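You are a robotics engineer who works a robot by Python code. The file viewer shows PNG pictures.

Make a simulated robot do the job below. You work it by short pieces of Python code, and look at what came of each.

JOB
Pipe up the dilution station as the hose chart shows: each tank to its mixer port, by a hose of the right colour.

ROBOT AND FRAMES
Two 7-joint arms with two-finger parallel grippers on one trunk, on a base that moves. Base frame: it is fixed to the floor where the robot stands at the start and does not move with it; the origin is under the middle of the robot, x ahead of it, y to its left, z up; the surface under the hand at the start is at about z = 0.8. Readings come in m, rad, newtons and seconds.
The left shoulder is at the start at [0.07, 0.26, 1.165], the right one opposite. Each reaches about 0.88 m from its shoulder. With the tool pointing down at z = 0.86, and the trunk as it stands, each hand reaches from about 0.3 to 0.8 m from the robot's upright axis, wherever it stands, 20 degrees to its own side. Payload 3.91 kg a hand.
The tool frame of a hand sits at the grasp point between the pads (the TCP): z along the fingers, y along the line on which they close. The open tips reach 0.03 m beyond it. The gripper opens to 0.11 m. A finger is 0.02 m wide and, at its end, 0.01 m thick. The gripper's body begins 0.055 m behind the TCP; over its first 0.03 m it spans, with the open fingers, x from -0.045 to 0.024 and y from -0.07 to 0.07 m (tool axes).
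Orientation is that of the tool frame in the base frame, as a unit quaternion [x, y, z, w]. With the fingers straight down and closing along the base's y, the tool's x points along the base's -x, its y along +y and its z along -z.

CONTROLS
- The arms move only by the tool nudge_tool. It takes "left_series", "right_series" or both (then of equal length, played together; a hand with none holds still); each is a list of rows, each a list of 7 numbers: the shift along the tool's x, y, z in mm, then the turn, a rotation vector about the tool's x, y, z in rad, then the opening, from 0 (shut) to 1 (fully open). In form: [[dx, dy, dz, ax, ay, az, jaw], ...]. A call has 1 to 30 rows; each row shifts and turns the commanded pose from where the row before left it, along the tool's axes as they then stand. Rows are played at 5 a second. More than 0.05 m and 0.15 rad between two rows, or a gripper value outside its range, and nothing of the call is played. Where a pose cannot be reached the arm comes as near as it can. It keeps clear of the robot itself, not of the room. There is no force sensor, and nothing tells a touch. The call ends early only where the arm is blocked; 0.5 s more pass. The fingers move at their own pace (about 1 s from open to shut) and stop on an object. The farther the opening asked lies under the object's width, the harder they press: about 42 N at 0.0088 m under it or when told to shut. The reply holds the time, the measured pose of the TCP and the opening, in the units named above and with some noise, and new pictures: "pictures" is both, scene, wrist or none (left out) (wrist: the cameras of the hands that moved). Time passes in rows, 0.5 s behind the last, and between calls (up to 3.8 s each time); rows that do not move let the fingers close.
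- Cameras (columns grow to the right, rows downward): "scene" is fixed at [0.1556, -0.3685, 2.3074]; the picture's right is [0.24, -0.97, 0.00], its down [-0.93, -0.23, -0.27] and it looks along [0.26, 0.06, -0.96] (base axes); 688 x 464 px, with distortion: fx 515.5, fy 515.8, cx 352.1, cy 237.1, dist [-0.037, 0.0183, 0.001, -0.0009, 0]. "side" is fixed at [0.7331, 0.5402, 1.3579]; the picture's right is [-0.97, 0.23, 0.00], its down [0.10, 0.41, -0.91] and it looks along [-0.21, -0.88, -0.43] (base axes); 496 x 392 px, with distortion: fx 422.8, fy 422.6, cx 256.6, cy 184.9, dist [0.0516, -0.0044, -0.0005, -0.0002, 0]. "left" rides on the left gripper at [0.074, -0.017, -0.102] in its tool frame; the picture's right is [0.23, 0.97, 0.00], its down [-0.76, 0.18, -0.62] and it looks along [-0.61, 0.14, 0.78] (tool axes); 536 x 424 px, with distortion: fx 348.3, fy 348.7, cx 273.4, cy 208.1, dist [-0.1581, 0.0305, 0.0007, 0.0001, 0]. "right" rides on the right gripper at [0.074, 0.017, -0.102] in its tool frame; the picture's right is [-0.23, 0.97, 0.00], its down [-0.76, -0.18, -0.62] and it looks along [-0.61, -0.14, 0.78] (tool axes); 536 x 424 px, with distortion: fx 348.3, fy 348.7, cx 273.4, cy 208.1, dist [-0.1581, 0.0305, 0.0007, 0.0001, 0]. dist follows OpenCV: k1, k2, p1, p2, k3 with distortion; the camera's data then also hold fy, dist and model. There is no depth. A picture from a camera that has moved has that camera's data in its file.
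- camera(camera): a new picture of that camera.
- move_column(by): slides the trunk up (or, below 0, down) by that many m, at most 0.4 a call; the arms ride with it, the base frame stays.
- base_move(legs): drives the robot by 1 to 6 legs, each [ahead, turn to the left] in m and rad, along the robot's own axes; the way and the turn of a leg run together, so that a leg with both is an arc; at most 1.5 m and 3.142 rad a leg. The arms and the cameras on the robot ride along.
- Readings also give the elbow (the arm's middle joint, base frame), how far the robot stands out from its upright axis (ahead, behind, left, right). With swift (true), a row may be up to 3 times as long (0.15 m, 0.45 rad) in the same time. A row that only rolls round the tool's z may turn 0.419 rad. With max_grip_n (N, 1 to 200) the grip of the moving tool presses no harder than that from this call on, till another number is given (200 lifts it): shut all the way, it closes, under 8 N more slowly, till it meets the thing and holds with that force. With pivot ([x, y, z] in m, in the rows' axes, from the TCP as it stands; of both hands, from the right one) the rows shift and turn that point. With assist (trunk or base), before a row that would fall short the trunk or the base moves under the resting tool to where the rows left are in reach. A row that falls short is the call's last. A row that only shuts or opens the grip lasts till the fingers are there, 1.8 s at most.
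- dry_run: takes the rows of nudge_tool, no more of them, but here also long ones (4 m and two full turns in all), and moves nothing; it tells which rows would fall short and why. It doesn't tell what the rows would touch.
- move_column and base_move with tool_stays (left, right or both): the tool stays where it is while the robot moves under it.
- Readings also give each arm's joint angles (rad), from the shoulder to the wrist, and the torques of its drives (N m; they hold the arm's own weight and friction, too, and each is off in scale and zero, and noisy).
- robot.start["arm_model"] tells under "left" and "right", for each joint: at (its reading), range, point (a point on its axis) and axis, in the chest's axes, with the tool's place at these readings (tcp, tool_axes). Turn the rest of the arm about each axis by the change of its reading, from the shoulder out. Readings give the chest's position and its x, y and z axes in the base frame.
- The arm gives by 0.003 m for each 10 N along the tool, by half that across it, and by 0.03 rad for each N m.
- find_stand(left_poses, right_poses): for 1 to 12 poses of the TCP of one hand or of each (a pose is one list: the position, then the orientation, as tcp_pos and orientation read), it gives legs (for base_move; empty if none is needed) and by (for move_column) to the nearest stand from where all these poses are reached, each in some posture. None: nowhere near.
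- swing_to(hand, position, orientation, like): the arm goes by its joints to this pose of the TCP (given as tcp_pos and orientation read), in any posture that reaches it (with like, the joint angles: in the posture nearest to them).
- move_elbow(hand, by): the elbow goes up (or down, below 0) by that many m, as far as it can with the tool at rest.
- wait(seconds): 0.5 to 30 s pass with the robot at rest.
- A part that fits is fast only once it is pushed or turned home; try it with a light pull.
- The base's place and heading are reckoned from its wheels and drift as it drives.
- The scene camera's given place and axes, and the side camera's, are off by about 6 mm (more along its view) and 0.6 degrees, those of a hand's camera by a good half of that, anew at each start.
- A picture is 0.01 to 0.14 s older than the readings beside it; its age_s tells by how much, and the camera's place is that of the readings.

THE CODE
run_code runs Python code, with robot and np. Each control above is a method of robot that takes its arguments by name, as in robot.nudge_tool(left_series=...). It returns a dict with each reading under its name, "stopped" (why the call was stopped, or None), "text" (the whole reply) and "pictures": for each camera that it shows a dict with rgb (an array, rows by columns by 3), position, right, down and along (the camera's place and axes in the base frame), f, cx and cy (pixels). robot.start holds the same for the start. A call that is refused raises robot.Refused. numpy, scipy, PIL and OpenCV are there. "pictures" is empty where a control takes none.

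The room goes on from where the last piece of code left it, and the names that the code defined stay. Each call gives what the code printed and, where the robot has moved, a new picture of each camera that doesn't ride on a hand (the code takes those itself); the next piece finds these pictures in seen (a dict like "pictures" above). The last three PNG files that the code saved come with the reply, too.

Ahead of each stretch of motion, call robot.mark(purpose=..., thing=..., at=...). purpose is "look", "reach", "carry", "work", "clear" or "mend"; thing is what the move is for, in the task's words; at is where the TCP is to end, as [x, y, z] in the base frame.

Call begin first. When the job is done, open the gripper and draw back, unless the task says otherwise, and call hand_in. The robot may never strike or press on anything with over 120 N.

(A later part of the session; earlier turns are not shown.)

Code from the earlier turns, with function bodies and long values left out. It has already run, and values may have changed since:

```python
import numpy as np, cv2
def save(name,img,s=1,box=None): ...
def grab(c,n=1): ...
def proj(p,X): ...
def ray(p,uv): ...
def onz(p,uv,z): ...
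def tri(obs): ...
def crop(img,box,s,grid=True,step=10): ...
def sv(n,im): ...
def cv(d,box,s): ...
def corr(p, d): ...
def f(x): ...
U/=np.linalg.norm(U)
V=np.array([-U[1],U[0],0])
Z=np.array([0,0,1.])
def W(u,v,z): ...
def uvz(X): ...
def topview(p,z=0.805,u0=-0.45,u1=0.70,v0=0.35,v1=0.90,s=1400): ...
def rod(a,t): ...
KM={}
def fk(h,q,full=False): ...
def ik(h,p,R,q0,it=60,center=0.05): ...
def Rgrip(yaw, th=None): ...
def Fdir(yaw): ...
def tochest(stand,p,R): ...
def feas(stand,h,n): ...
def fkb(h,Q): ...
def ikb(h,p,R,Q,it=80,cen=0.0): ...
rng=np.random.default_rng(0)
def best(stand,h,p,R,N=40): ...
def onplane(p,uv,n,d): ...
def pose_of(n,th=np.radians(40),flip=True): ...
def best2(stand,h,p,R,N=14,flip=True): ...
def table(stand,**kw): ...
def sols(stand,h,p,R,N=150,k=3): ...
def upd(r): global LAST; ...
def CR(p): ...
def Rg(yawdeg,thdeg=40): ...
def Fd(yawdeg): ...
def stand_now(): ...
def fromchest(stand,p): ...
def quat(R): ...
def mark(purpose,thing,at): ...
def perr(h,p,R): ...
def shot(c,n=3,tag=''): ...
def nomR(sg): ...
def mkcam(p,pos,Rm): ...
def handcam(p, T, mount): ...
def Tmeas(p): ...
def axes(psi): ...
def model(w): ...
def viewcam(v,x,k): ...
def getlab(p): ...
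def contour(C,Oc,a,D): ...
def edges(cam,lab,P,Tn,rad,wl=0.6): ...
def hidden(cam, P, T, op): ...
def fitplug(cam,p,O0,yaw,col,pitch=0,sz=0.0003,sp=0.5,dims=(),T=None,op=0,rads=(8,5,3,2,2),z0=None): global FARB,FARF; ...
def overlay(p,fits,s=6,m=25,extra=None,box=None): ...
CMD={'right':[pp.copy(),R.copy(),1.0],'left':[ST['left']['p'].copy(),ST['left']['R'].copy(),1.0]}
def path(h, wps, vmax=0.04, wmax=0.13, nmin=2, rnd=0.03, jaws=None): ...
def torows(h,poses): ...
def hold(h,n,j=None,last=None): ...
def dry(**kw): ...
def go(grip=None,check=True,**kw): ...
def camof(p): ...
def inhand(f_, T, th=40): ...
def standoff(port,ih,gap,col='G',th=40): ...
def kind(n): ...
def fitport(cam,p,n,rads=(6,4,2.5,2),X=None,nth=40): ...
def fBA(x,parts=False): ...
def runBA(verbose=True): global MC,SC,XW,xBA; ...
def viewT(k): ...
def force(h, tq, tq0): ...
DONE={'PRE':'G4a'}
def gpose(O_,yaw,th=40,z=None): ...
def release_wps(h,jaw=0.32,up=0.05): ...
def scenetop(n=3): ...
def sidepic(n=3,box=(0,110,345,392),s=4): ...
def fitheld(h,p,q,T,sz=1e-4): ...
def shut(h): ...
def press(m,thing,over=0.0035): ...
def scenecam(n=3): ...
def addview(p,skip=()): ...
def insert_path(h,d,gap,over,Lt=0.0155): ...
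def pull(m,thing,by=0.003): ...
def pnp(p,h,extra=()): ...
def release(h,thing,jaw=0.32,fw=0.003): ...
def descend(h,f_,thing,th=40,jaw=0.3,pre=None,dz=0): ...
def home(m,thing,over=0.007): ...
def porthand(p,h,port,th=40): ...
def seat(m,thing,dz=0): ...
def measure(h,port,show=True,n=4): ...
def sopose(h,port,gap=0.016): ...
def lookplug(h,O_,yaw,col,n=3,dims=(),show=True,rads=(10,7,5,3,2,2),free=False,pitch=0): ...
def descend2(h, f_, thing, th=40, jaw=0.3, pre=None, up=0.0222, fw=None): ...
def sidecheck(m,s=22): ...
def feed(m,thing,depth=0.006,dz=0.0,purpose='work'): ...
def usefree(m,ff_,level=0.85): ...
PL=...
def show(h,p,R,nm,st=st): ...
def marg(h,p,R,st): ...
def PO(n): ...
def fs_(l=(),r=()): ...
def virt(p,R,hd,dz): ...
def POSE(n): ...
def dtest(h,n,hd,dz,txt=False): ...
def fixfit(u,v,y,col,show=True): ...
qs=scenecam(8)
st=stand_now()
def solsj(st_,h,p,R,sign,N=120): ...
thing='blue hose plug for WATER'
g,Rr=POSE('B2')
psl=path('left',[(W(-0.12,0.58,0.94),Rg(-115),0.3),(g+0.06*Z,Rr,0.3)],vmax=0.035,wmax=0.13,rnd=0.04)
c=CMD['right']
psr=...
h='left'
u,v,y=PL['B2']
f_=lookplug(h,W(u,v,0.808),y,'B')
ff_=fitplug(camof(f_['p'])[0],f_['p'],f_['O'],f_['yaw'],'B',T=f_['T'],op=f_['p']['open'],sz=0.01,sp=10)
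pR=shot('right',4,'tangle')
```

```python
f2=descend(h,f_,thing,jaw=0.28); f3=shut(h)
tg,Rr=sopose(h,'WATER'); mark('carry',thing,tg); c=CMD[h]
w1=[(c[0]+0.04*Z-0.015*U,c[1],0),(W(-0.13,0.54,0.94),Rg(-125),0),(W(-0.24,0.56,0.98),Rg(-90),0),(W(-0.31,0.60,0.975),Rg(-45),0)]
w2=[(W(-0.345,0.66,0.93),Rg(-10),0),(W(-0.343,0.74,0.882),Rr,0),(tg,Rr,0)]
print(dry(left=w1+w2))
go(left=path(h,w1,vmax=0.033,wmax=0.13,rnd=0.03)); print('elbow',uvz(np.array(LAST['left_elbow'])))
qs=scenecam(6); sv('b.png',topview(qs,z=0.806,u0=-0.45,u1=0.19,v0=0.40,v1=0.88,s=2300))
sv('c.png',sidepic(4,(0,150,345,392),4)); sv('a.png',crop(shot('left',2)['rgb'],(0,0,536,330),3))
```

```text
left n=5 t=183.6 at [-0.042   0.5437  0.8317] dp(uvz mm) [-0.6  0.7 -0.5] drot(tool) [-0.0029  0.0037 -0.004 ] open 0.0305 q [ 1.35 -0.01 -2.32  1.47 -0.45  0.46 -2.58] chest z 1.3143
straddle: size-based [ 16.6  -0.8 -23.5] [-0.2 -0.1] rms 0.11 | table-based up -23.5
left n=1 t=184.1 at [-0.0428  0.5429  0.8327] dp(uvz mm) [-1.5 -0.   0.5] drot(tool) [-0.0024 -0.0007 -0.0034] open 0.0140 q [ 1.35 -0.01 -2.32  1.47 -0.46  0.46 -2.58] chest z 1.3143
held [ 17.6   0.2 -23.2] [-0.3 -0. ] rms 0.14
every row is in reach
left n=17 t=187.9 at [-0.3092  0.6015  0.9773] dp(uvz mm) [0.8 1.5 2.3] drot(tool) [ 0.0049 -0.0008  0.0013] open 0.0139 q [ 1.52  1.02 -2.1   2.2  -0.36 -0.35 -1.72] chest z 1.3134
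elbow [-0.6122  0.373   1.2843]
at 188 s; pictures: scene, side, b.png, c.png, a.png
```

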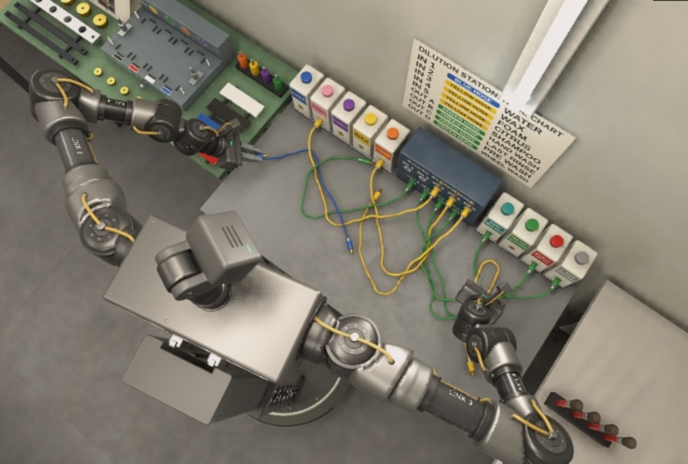

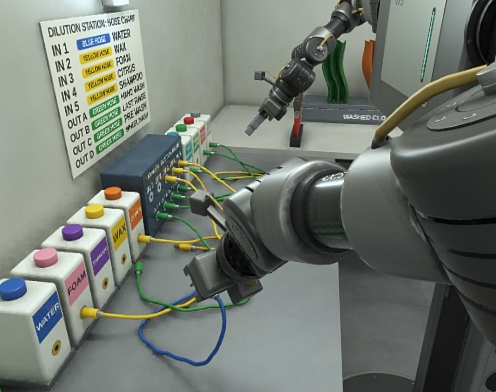

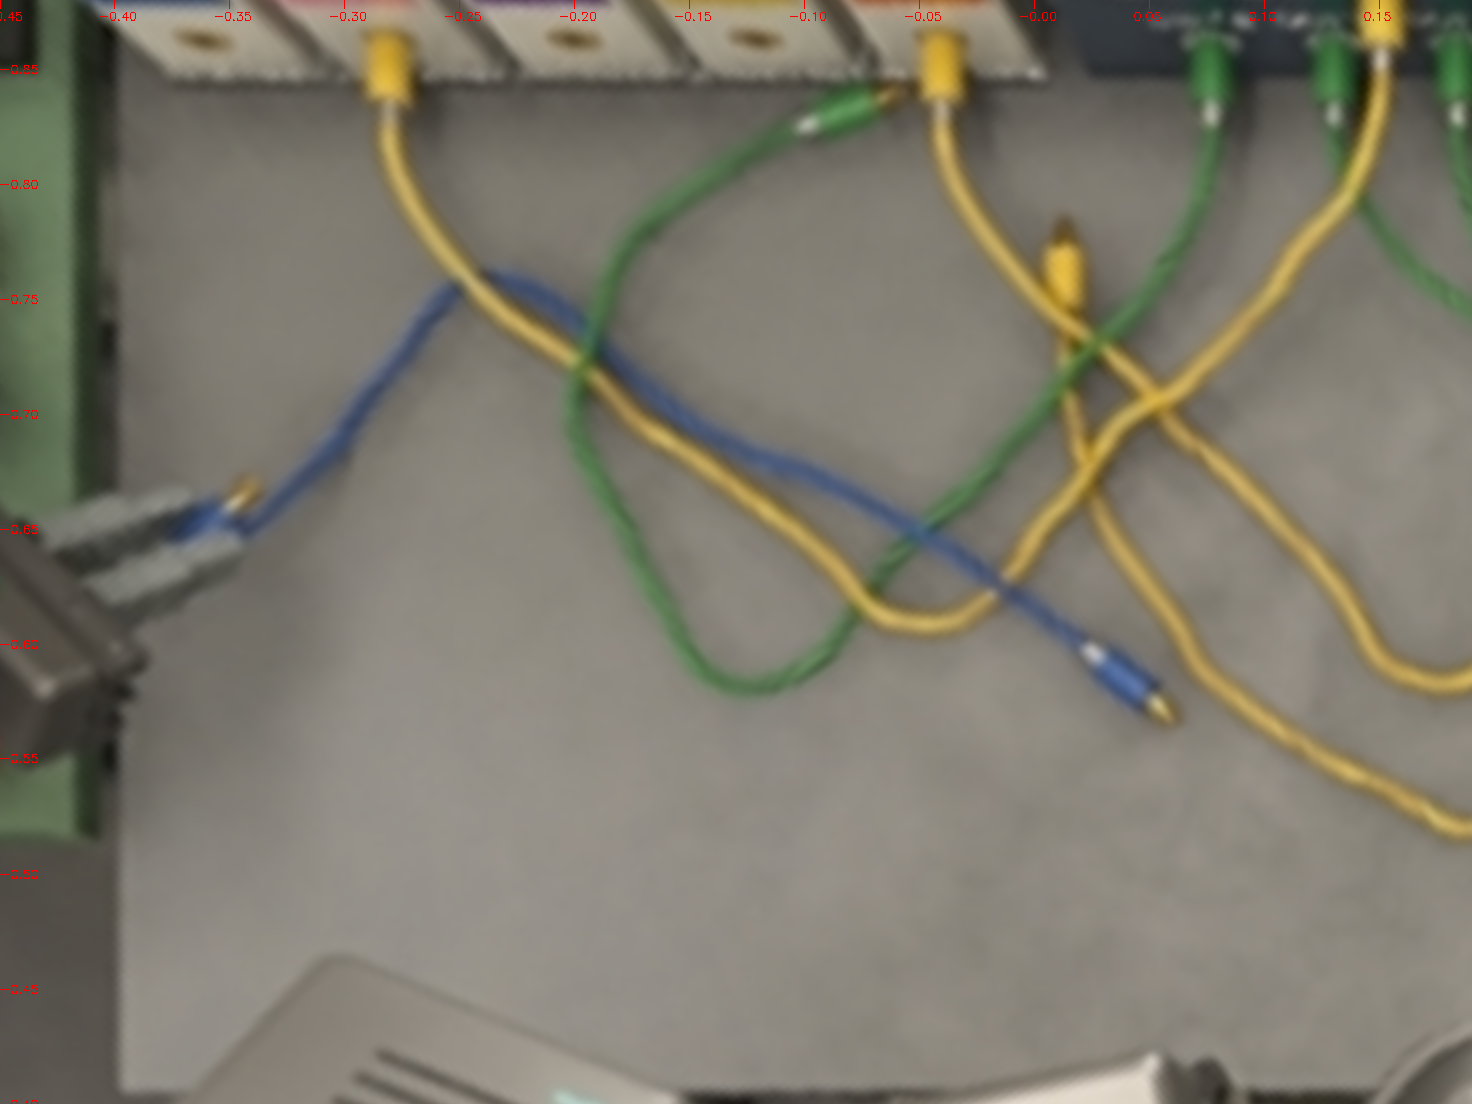

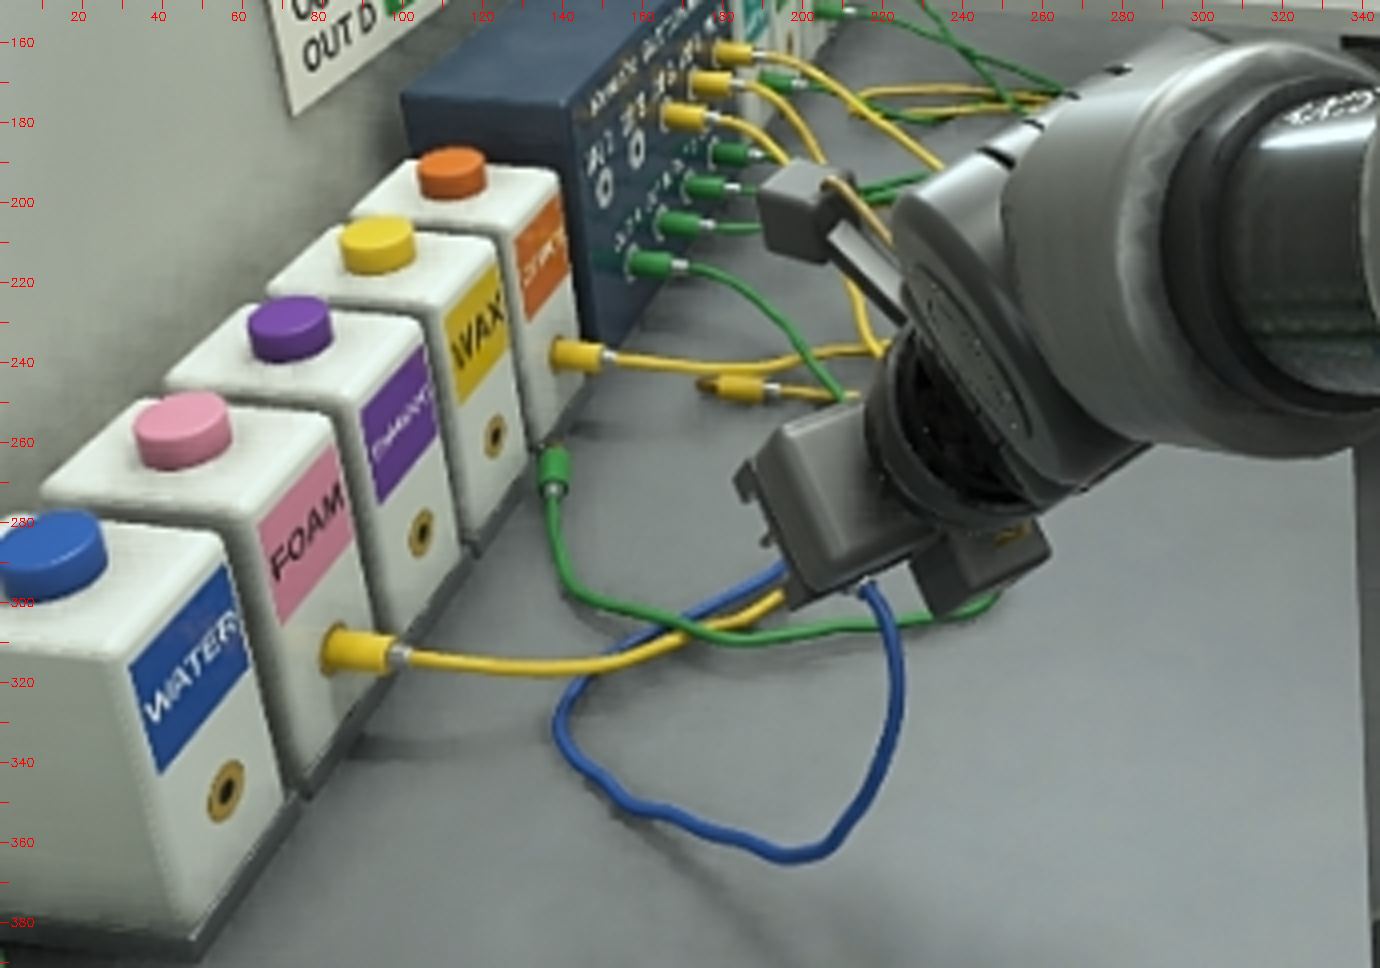

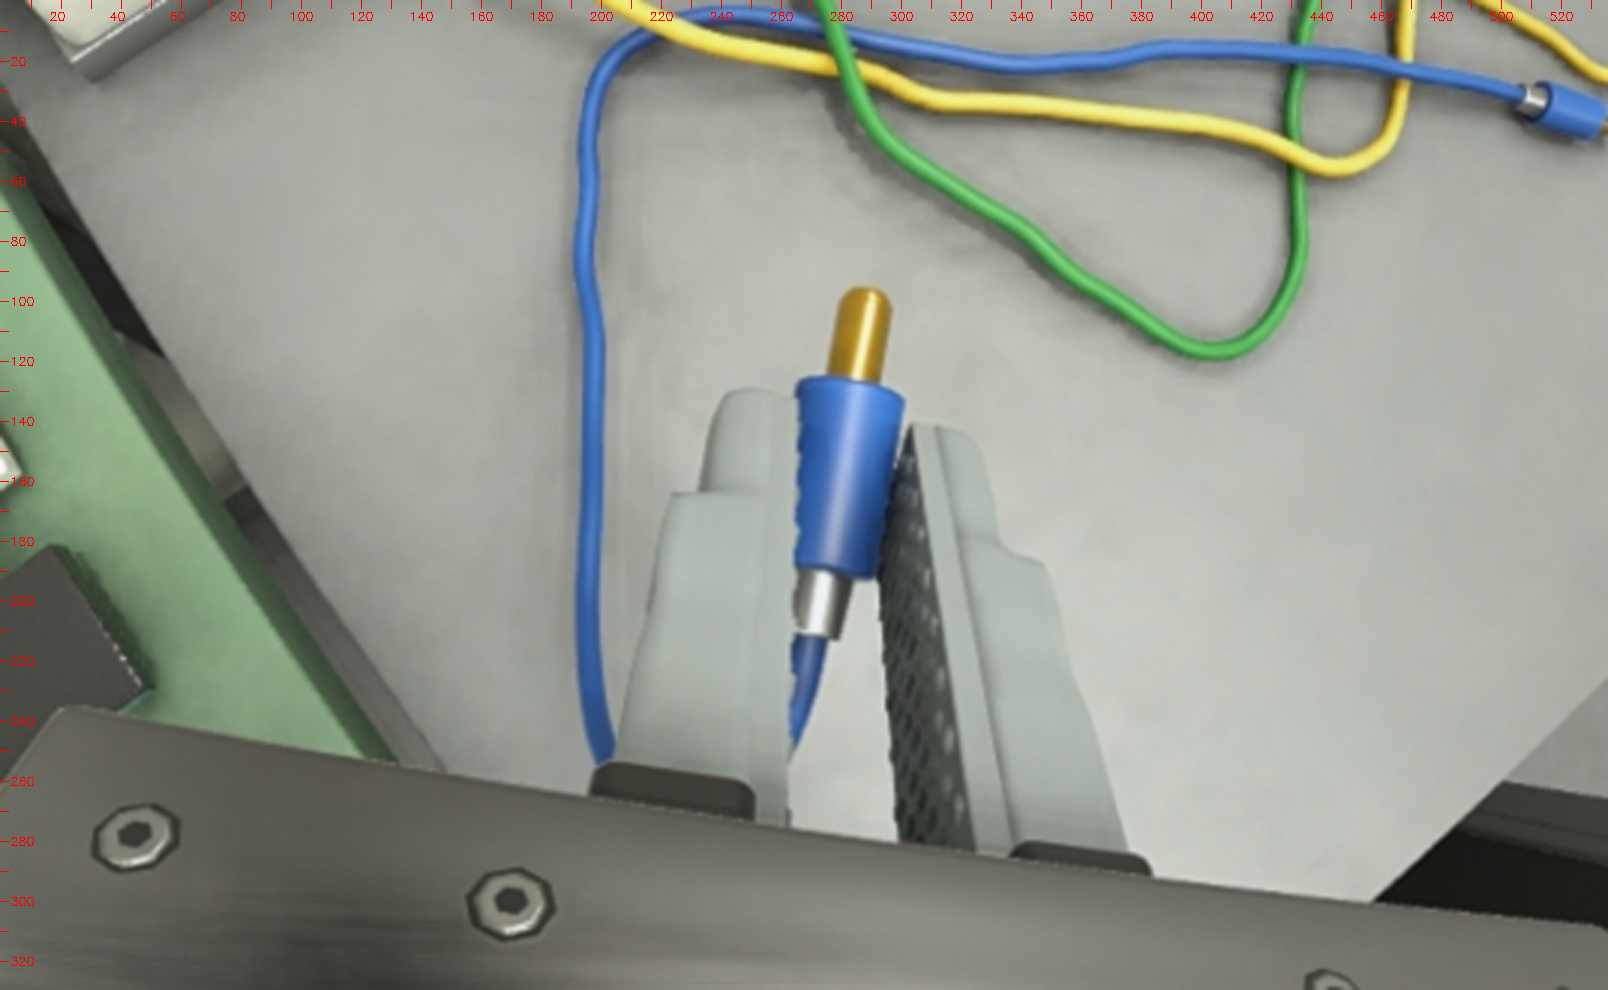

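```python
w2=[(W(-0.368,0.655,0.95),Rg(-15),0),(W(-0.352,0.74,0.89),Rr,0),(tg,Rr,0)]
go(left=path(h,w2,vmax=0.03,wmax=0.12,rnd=0.03)); print('elbow',uvz(np.array(LAST['left_elbow'])))
m=measure(h,'WATER')
qs=scenecam(6); sv('b.png',topview(qs,z=0.806,u0=-0.45,u1=0.19,v0=0.40,v1=0.88,s=2300))
sv('c.png',sidepic(4,(0,150,345,392),4))
```

```text
left n=11 t=190.5 at [-0.3427  0.7847  0.8745] dp(uvz mm) [-1.7  0.6  0.1] drot(tool) [ 0.007   0.0018 -0.0014] open 0.0139 q [ 1.3   0.58 -2.    1.54 -0.36 -0.64 -1.08] chest z 1.3158
elbow [-0.5105  0.4936  1.2139]
pose corr [ 0.5 -0.4 -0.6] [-0.   0.3 -0. ] [('WATER', 1.0)] [-0.   -0.   11.05]
held [ 17.4  -0.  -23.3] [0.3 0.1] rms 0.12 up: grasp -23.2 size-based -23.3 yaw 0.6
OFFSET du 0.0 dz -1.3 gap 15.1 T-cmd [-1.4  0.5  0.2]
at 191 s; pictures: scene, side, a.png, b.png, c.png
```

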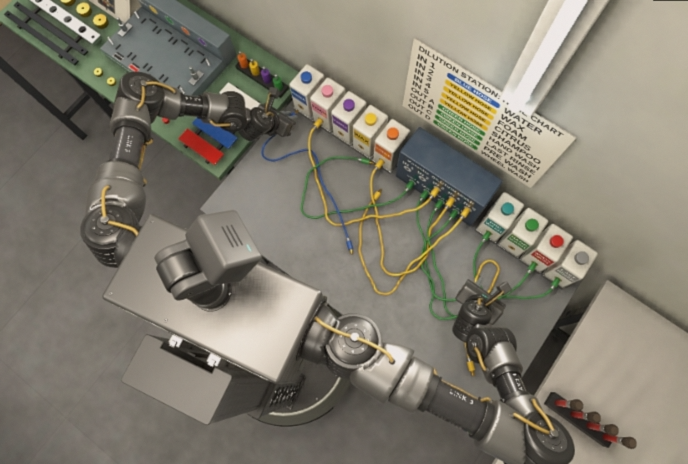

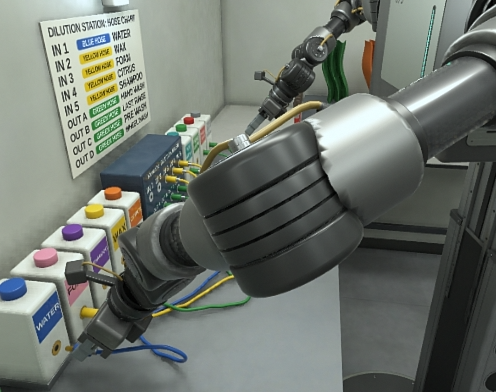

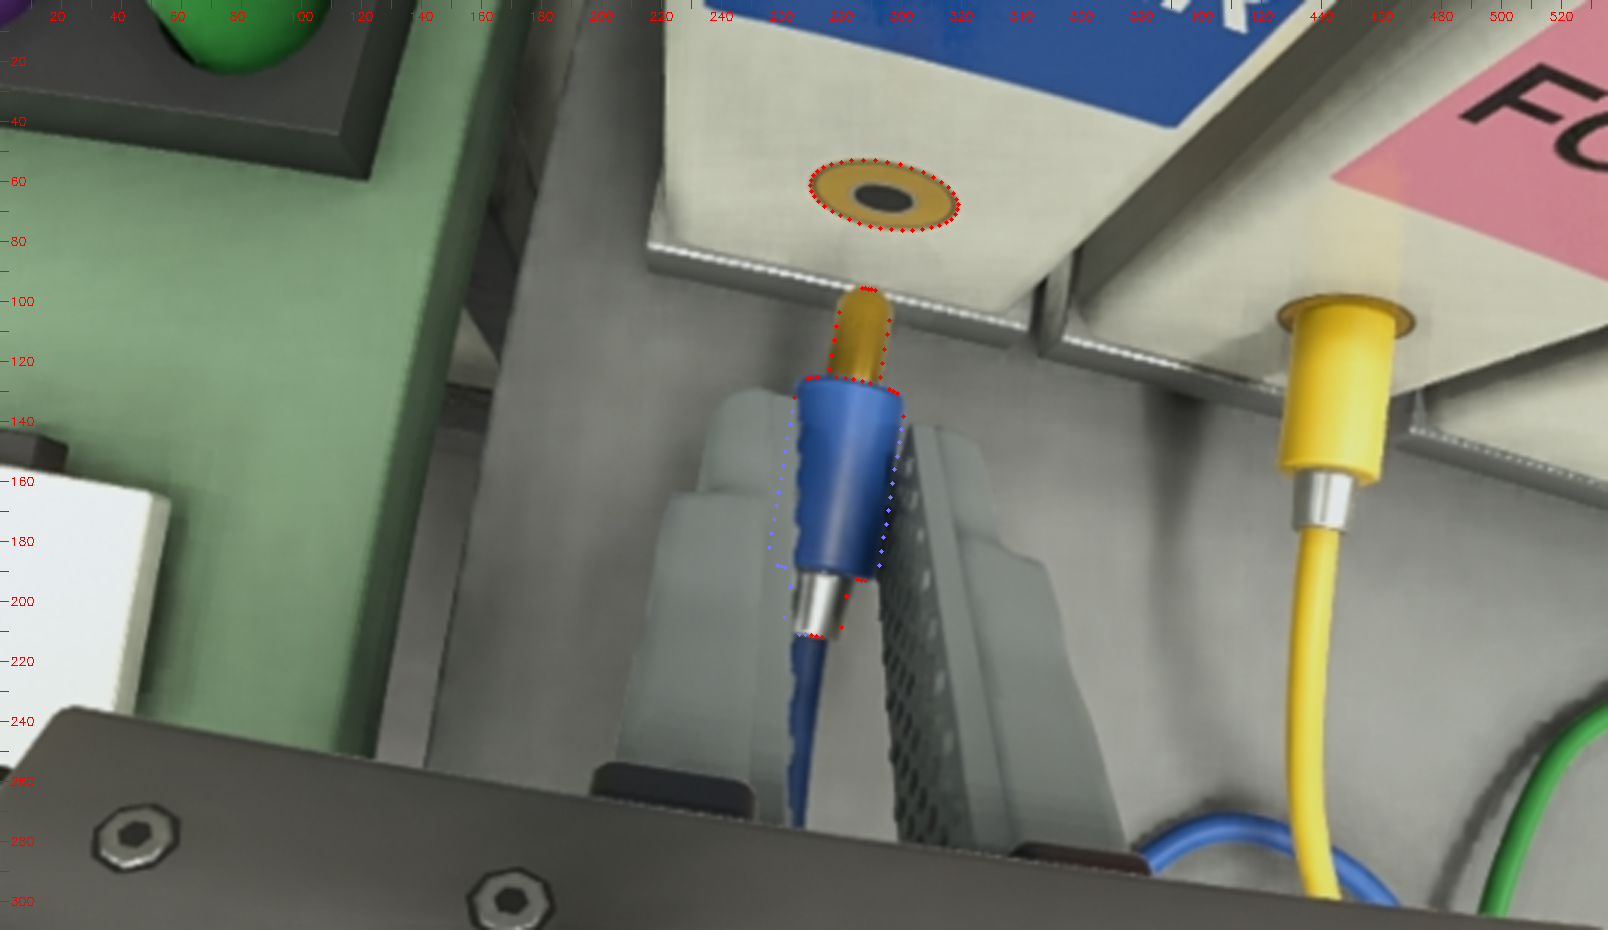

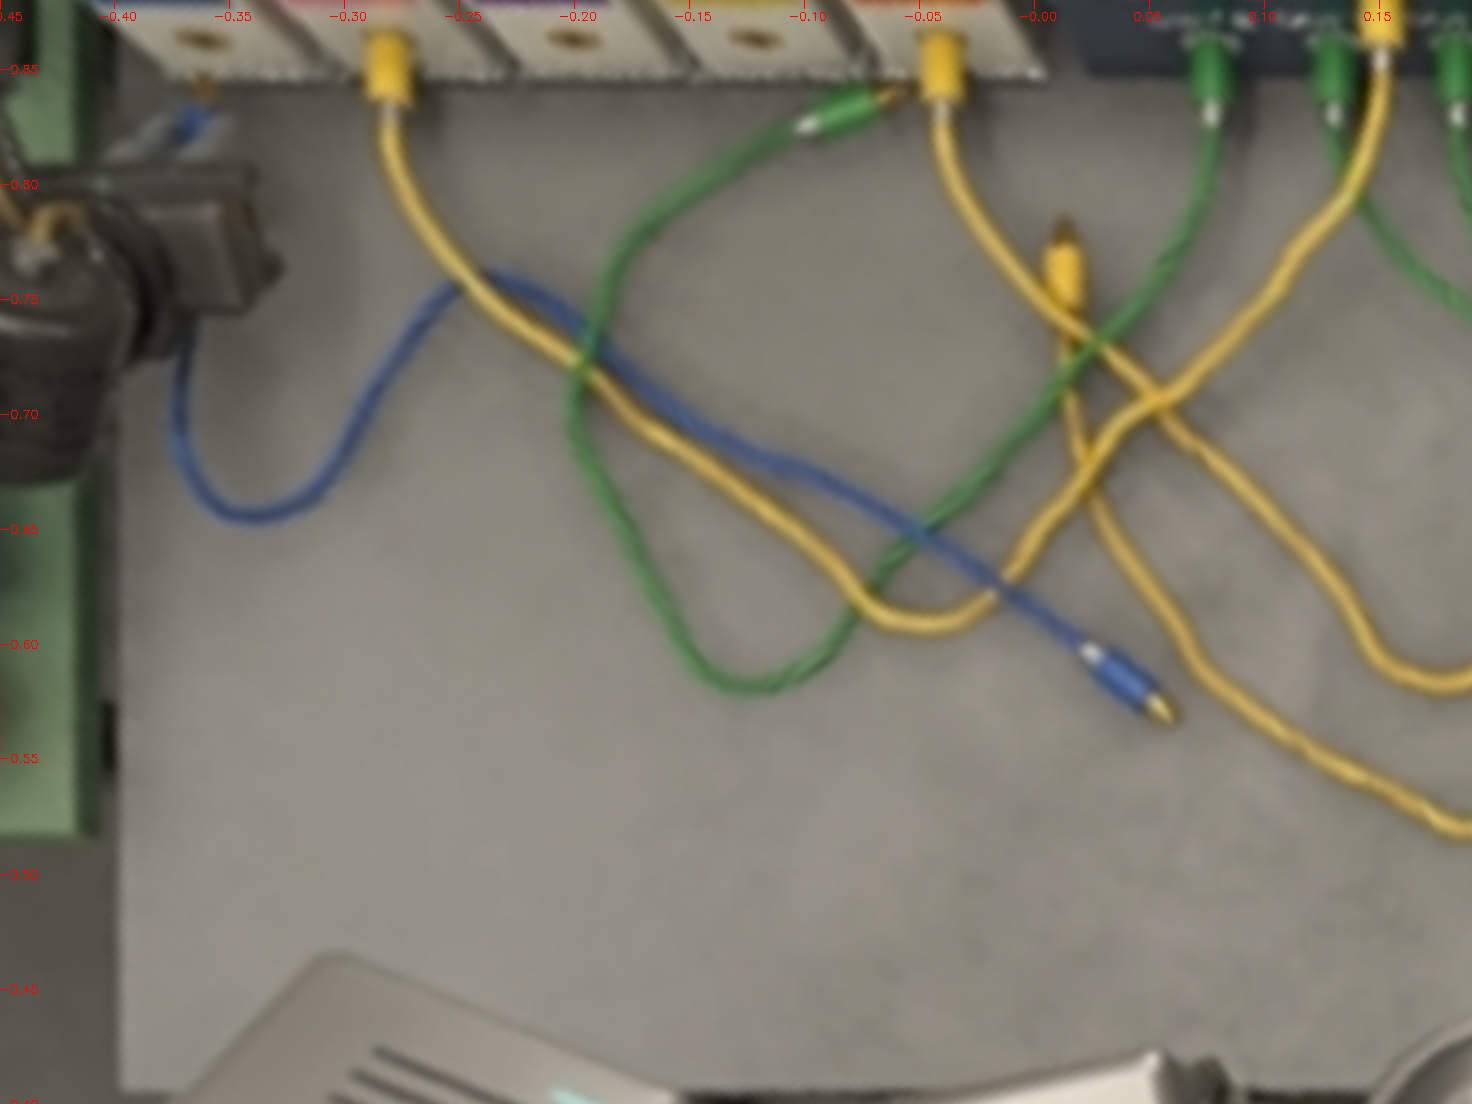

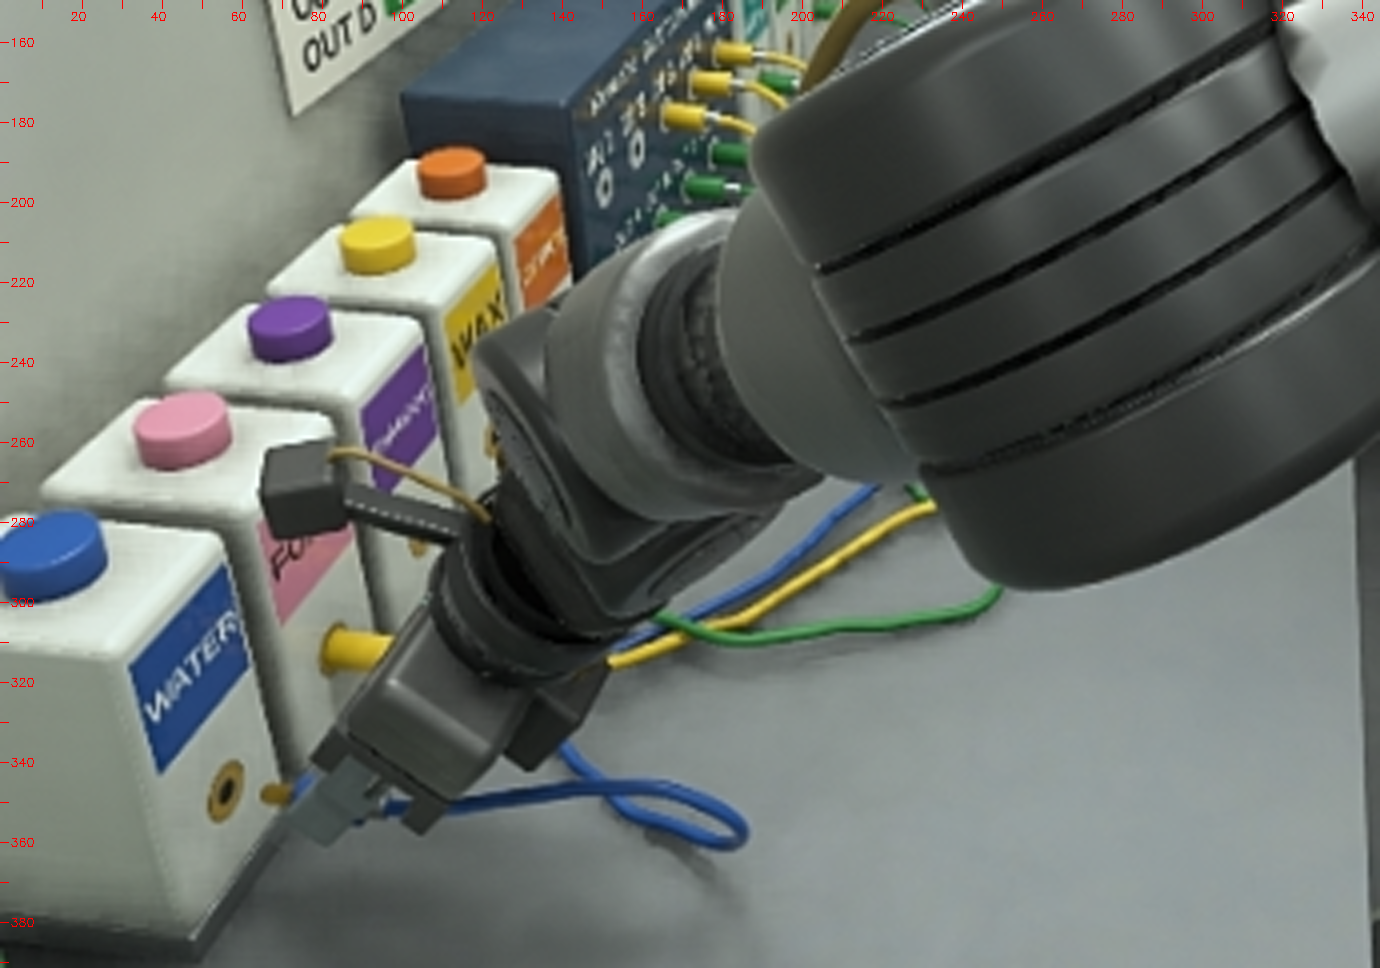

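```python
ff_=sidecheck(m)
```

```text
free (array([ 17.488 ,  -0.0692, -23.4194]), np.float64(0.34554152629539053), np.float64(0.31132954021870796)) rms 0.14 port-tip [ 0.  15.1 -1.3]
at 191 s; pictures: c.png
```

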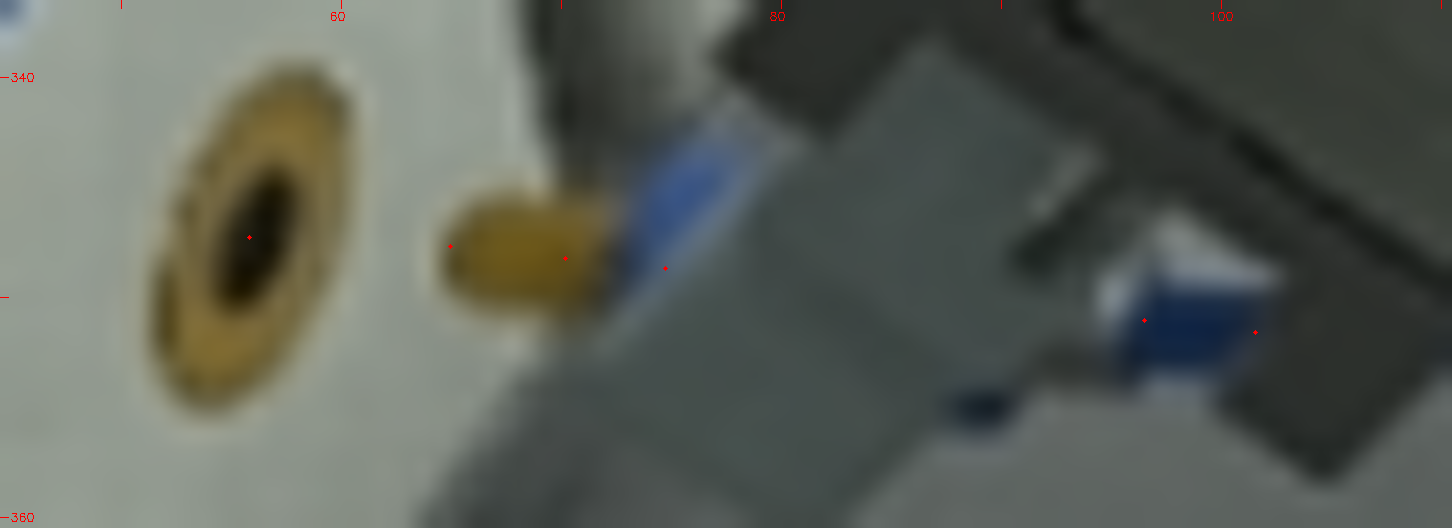

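```python
ok=seat(m,thing,dz=0.0002); print(ok)
qs=scenecam(8); sv('b.png',topview(qs,z=0.806,u0=-0.45,u1=0.19,v0=0.40,v1=0.88,s=2300))
```

```text
left n=5 t=192.0 at [-0.3425  0.8047  0.8733] dp(uvz mm) [-1.4 -1.6  0. ] drot(tool) [ 0.0052  0.0022 -0.0021] open 0.0139 q [ 1.3   0.54 -1.99  1.46 -0.38 -0.59 -1.09] chest z 1.3158
force [ 1.9  4.  -2.2]
tip-port (u,v,z mm), if the plug has not slipped [-0.   4.1 -0. ] ['WATER']
left n=3 t=193.1 at [-0.3409  0.8153  0.8731] dp(uvz mm) [ 0.2 -6.5 -0.2] drot(tool) [ 0.0073 -0.0049  0.0003] open 0.0140 q [ 1.3   0.51 -1.98  1.4  -0.4  -0.55 -1.09] chest z 1.315
push force [ 5.2 13.1 -3.6]
seated: port in hand (array([ 30.5,   5.6, -22.9]), ['WATER']) plug [ 17.4  -0.  -23.3]
left n=2 t=193.8 at [-0.3409  0.815   0.8728] dp(uvz mm) [ 0.2  3.7 -0.5] drot(tool) [ 0.0084  0.0057 -0.003 ] open 0.0140 q [ 1.3   0.52 -1.98  1.42 -0.38 -0.57 -1.1 ] chest z 1.3161
force change [ -4.1 -18.8   4.4] tcp moved [ 0.  -0.3 -0.3]
pulled: port in hand (array([ 29.8,  -4.7, -22.6]), ['WATER'])
True
at 194 s; pictures: scene, side, a.png, b.png
```

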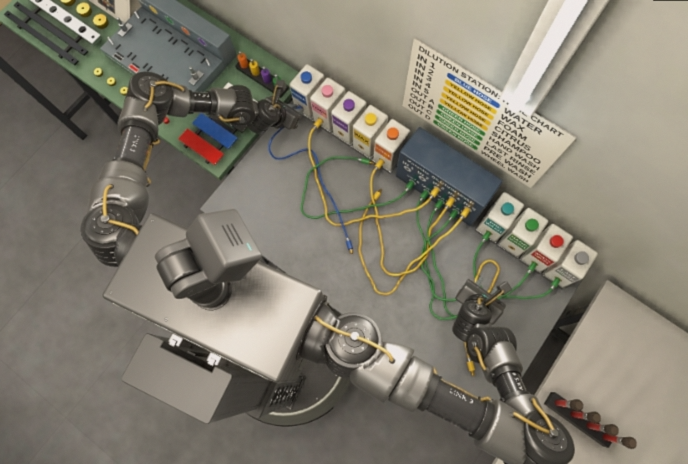

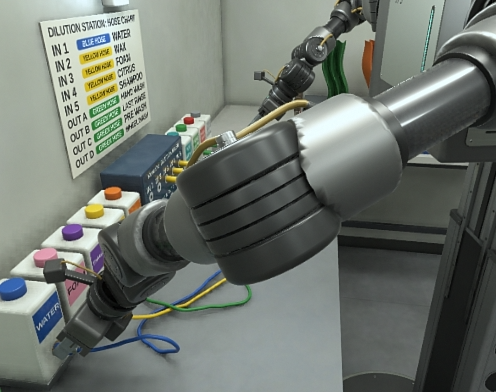

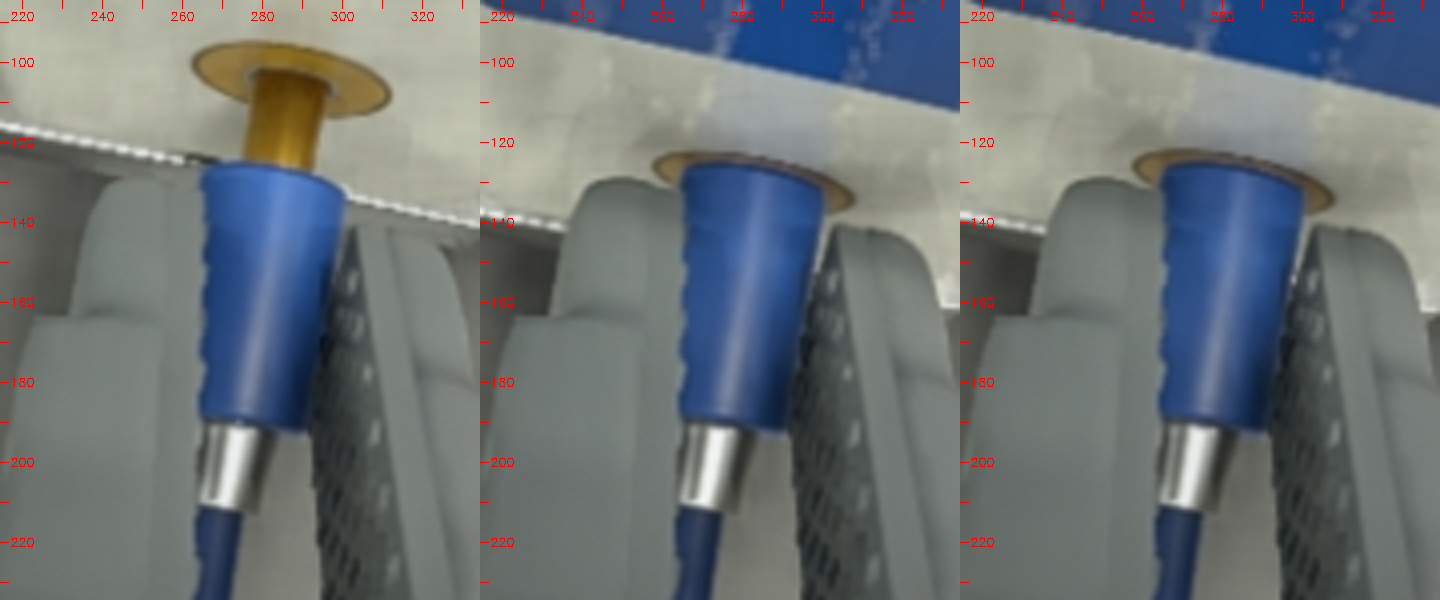

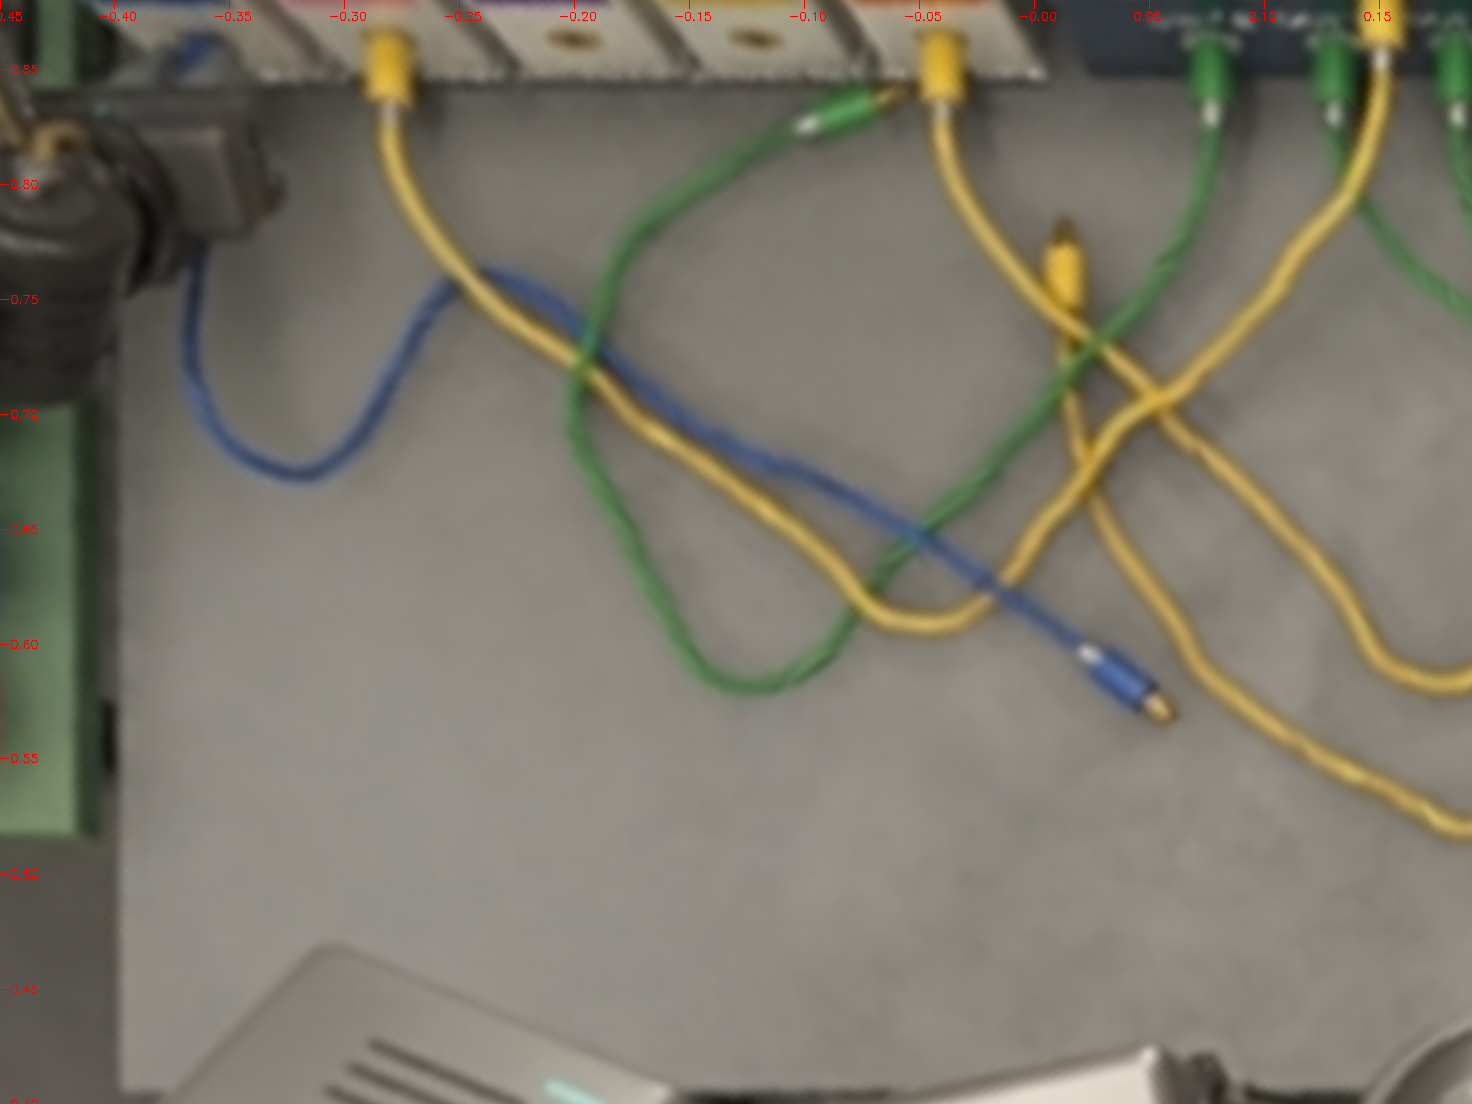

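```python
DONE['WATER']='B2'
st=stand_now()
def bestq(h,p,R,N=40,st_=None):
    pc,Rc=tochest(st if st_ is None else st_,p,R); lo,hi=KM[h]['rng'].T; Q0=rng.uniform(lo,hi,(N,7)); Q0[:,2]=rng.uniform(-2.4,-1,N); Q0[:,6]=rng.uniform(-2.8,1.5,N)
    Q,e,m_,pts=ikb(h,pc,Rc,Q0,cen=0.3,it=60); ok=e<0.002
    if not ok.any(): return None,-1
    i=np.argmax(np.where(ok,m_,-1)); return Q[i],float(m_[i])
for (u,v) in [(-0.12,0.54),(-0.05,0.52),(0.0,0.5),(0.05,0.48),(0.12,0.46)]:
    print((u,v),{y:round(bestq('right',*gpose(W(u,v,0.808),y))[1],2) for y in (-110,-90,-60,-30,0,30,60,90)})
```

```text
(-0.12, 0.54) {-110: -1, -90: -1, -60: -1, -30: -1, 0: 0.13, 30: 0.46, 60: 0.55, 90: 0.65}
(-0.05, 0.52) {-110: -1, -90: -1, -60: -1, -30: -1, 0: 0.06, 30: 0.37, 60: 0.41, 90: 0.5}
(0.0, 0.5) {-110: -1, -90: -1, -60: -1, -30: -1, 0: 0.14, 30: 0.36, 60: 0.32, 90: 0.4}
(0.05, 0.48) {-110: 0.08, -90: -1, -60: -1, -30: -1, 0: 0.25, 30: 0.28, 60: 0.18, 90: 0.33}
(0.12, 0.46) {-110: 0.11, -90: 0.04, -60: -1, -30: 0.08, 0: -1, 30: 0.06, 60: 0.15, 90: 0.29}
at 194 s; pictures: none, as the robot has not moved
```

```python
for (u,v) in [(-0.12,0.50),(-0.16,0.50),(-0.20,0.50),(-0.24,0.5)]:
    for th in (40,20):
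        print((u,v),th,'L',{y:round(bestq('left',*gpose(W(u,v,0.808),y,th))[1],2) for y in (20,40,60,80)},'R',{y:round(bestq('right',*gpose(W(u,v,0.808)+0.07*Fd(y),y))[1],2) for y in (20,40,60,80)} if th==40 else '')
```

```text
(-0.12, 0.5) 40 L {20: 0.15, 40: 0.01, 60: -1, 80: -1} R {20: 0.4, 40: 0.52, 60: 0.59, 80: 0.62}
(-0.12, 0.5) 20 L {20: 0.2, 40: 0.08, 60: 0.04, 80: 0.06} R 
(-0.16, 0.5) 40 L {20: 0.21, 40: -1, 60: -1, 80: -1} R {20: 0.36, 40: 0.43, 60: 0.49, 80: 0.51}
(-0.16, 0.5) 20 L {20: 0.25, 40: 0.11, 60: 0.08, 80: 0.11} R 
(-0.2, 0.5) 40 L {20: 0.27, 40: 0.07, 60: -1, 80: -1} R {20: 0.27, 40: 0.34, 60: 0.39, 80: 0.4}
(-0.2, 0.5) 20 L {20: 0.3, 40: 0.16, 60: 0.1, 80: 0.12} R 
(-0.24, 0.5) 40 L {20: 0.35, 40: 0.06, 60: -1, 80: 0.01} R {20: 0.16, 40: 0.23, 60: 0.28, 80: 0.3}
(-0.24, 0.5) 20 L {20: 0.31, 40: 0.21, 60: 0.11, 80: 0.13} R
at 194 s; pictures: none, as the robot has not moved
```

```python
release('left',thing,jaw=0.3,fw=0.0035)
thing='green hose for HAND WASH, to fetch its plug away from the tanks'
g,Rr=gpose(W(-0.145,0.799,0.808),-50); mark('mend',thing,g); c=CMD['left']
ps=path('left',[(c[0]+0.045*Z-0.035*V,c[1],0.3),(W(-0.24,0.76,0.93),Rg(-28),0.26),(g+0.055*Z,Rr,0.24)],vmax=0.033,wmax=0.12,rnd=0.025)
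go(left=ps)
pH=shot('left',4,'hose'); q,T=camof(pH); print('T-cmd',np.round(uvz(T[0]-CMD['left'][0])*1e3,1))
sv('a.png',crop(pH['rgb'],(0,0,536,330),3))
qq=dict(q); qq['rgb']=pH['rgb']; sv('b.png',topview(qq,z=0.811,u0=-0.25,u1=-0.02,v0=0.70,v1=0.87,s=5000))
ff_=fitplug(q,pH,W(-0.082,0.831,0.809),-69,'G',T=T,op=pH['open'],sz=0.003,sp=10); print(uvz(ff_['O']),ff_['yaw'],ff_['pitch'],ff_['rms'])
```

```text
left n=2 t=194.6 at [-0.3418  0.8149  0.8742] dp(uvz mm) [-0.7  0.1  0.9] drot(tool) [-0.0001 -0.0034 -0.0024] open 0.0334 q [ 1.3   0.52 -1.98  1.42 -0.38 -0.56 -1.1 ] chest z 1.3152
left n=11 t=197.3 at [-0.1573  0.7878  0.8861] dp(uvz mm) [ 0.5 -0.4 -0.1] drot(tool) [0.0029 0.0023 0.0002] open 0.0260 q [ 1.35  0.33 -2.05  1.41 -0.29 -0.11 -1.64] chest z 1.3162
T-cmd [ 0.9 -0.6  0.7]
[-0.0814  0.8319  0.8077] -68.80626551174157 1.2733454414422387 0.1798440606016522
at 197 s; pictures: scene, side, a.png, b.png
```

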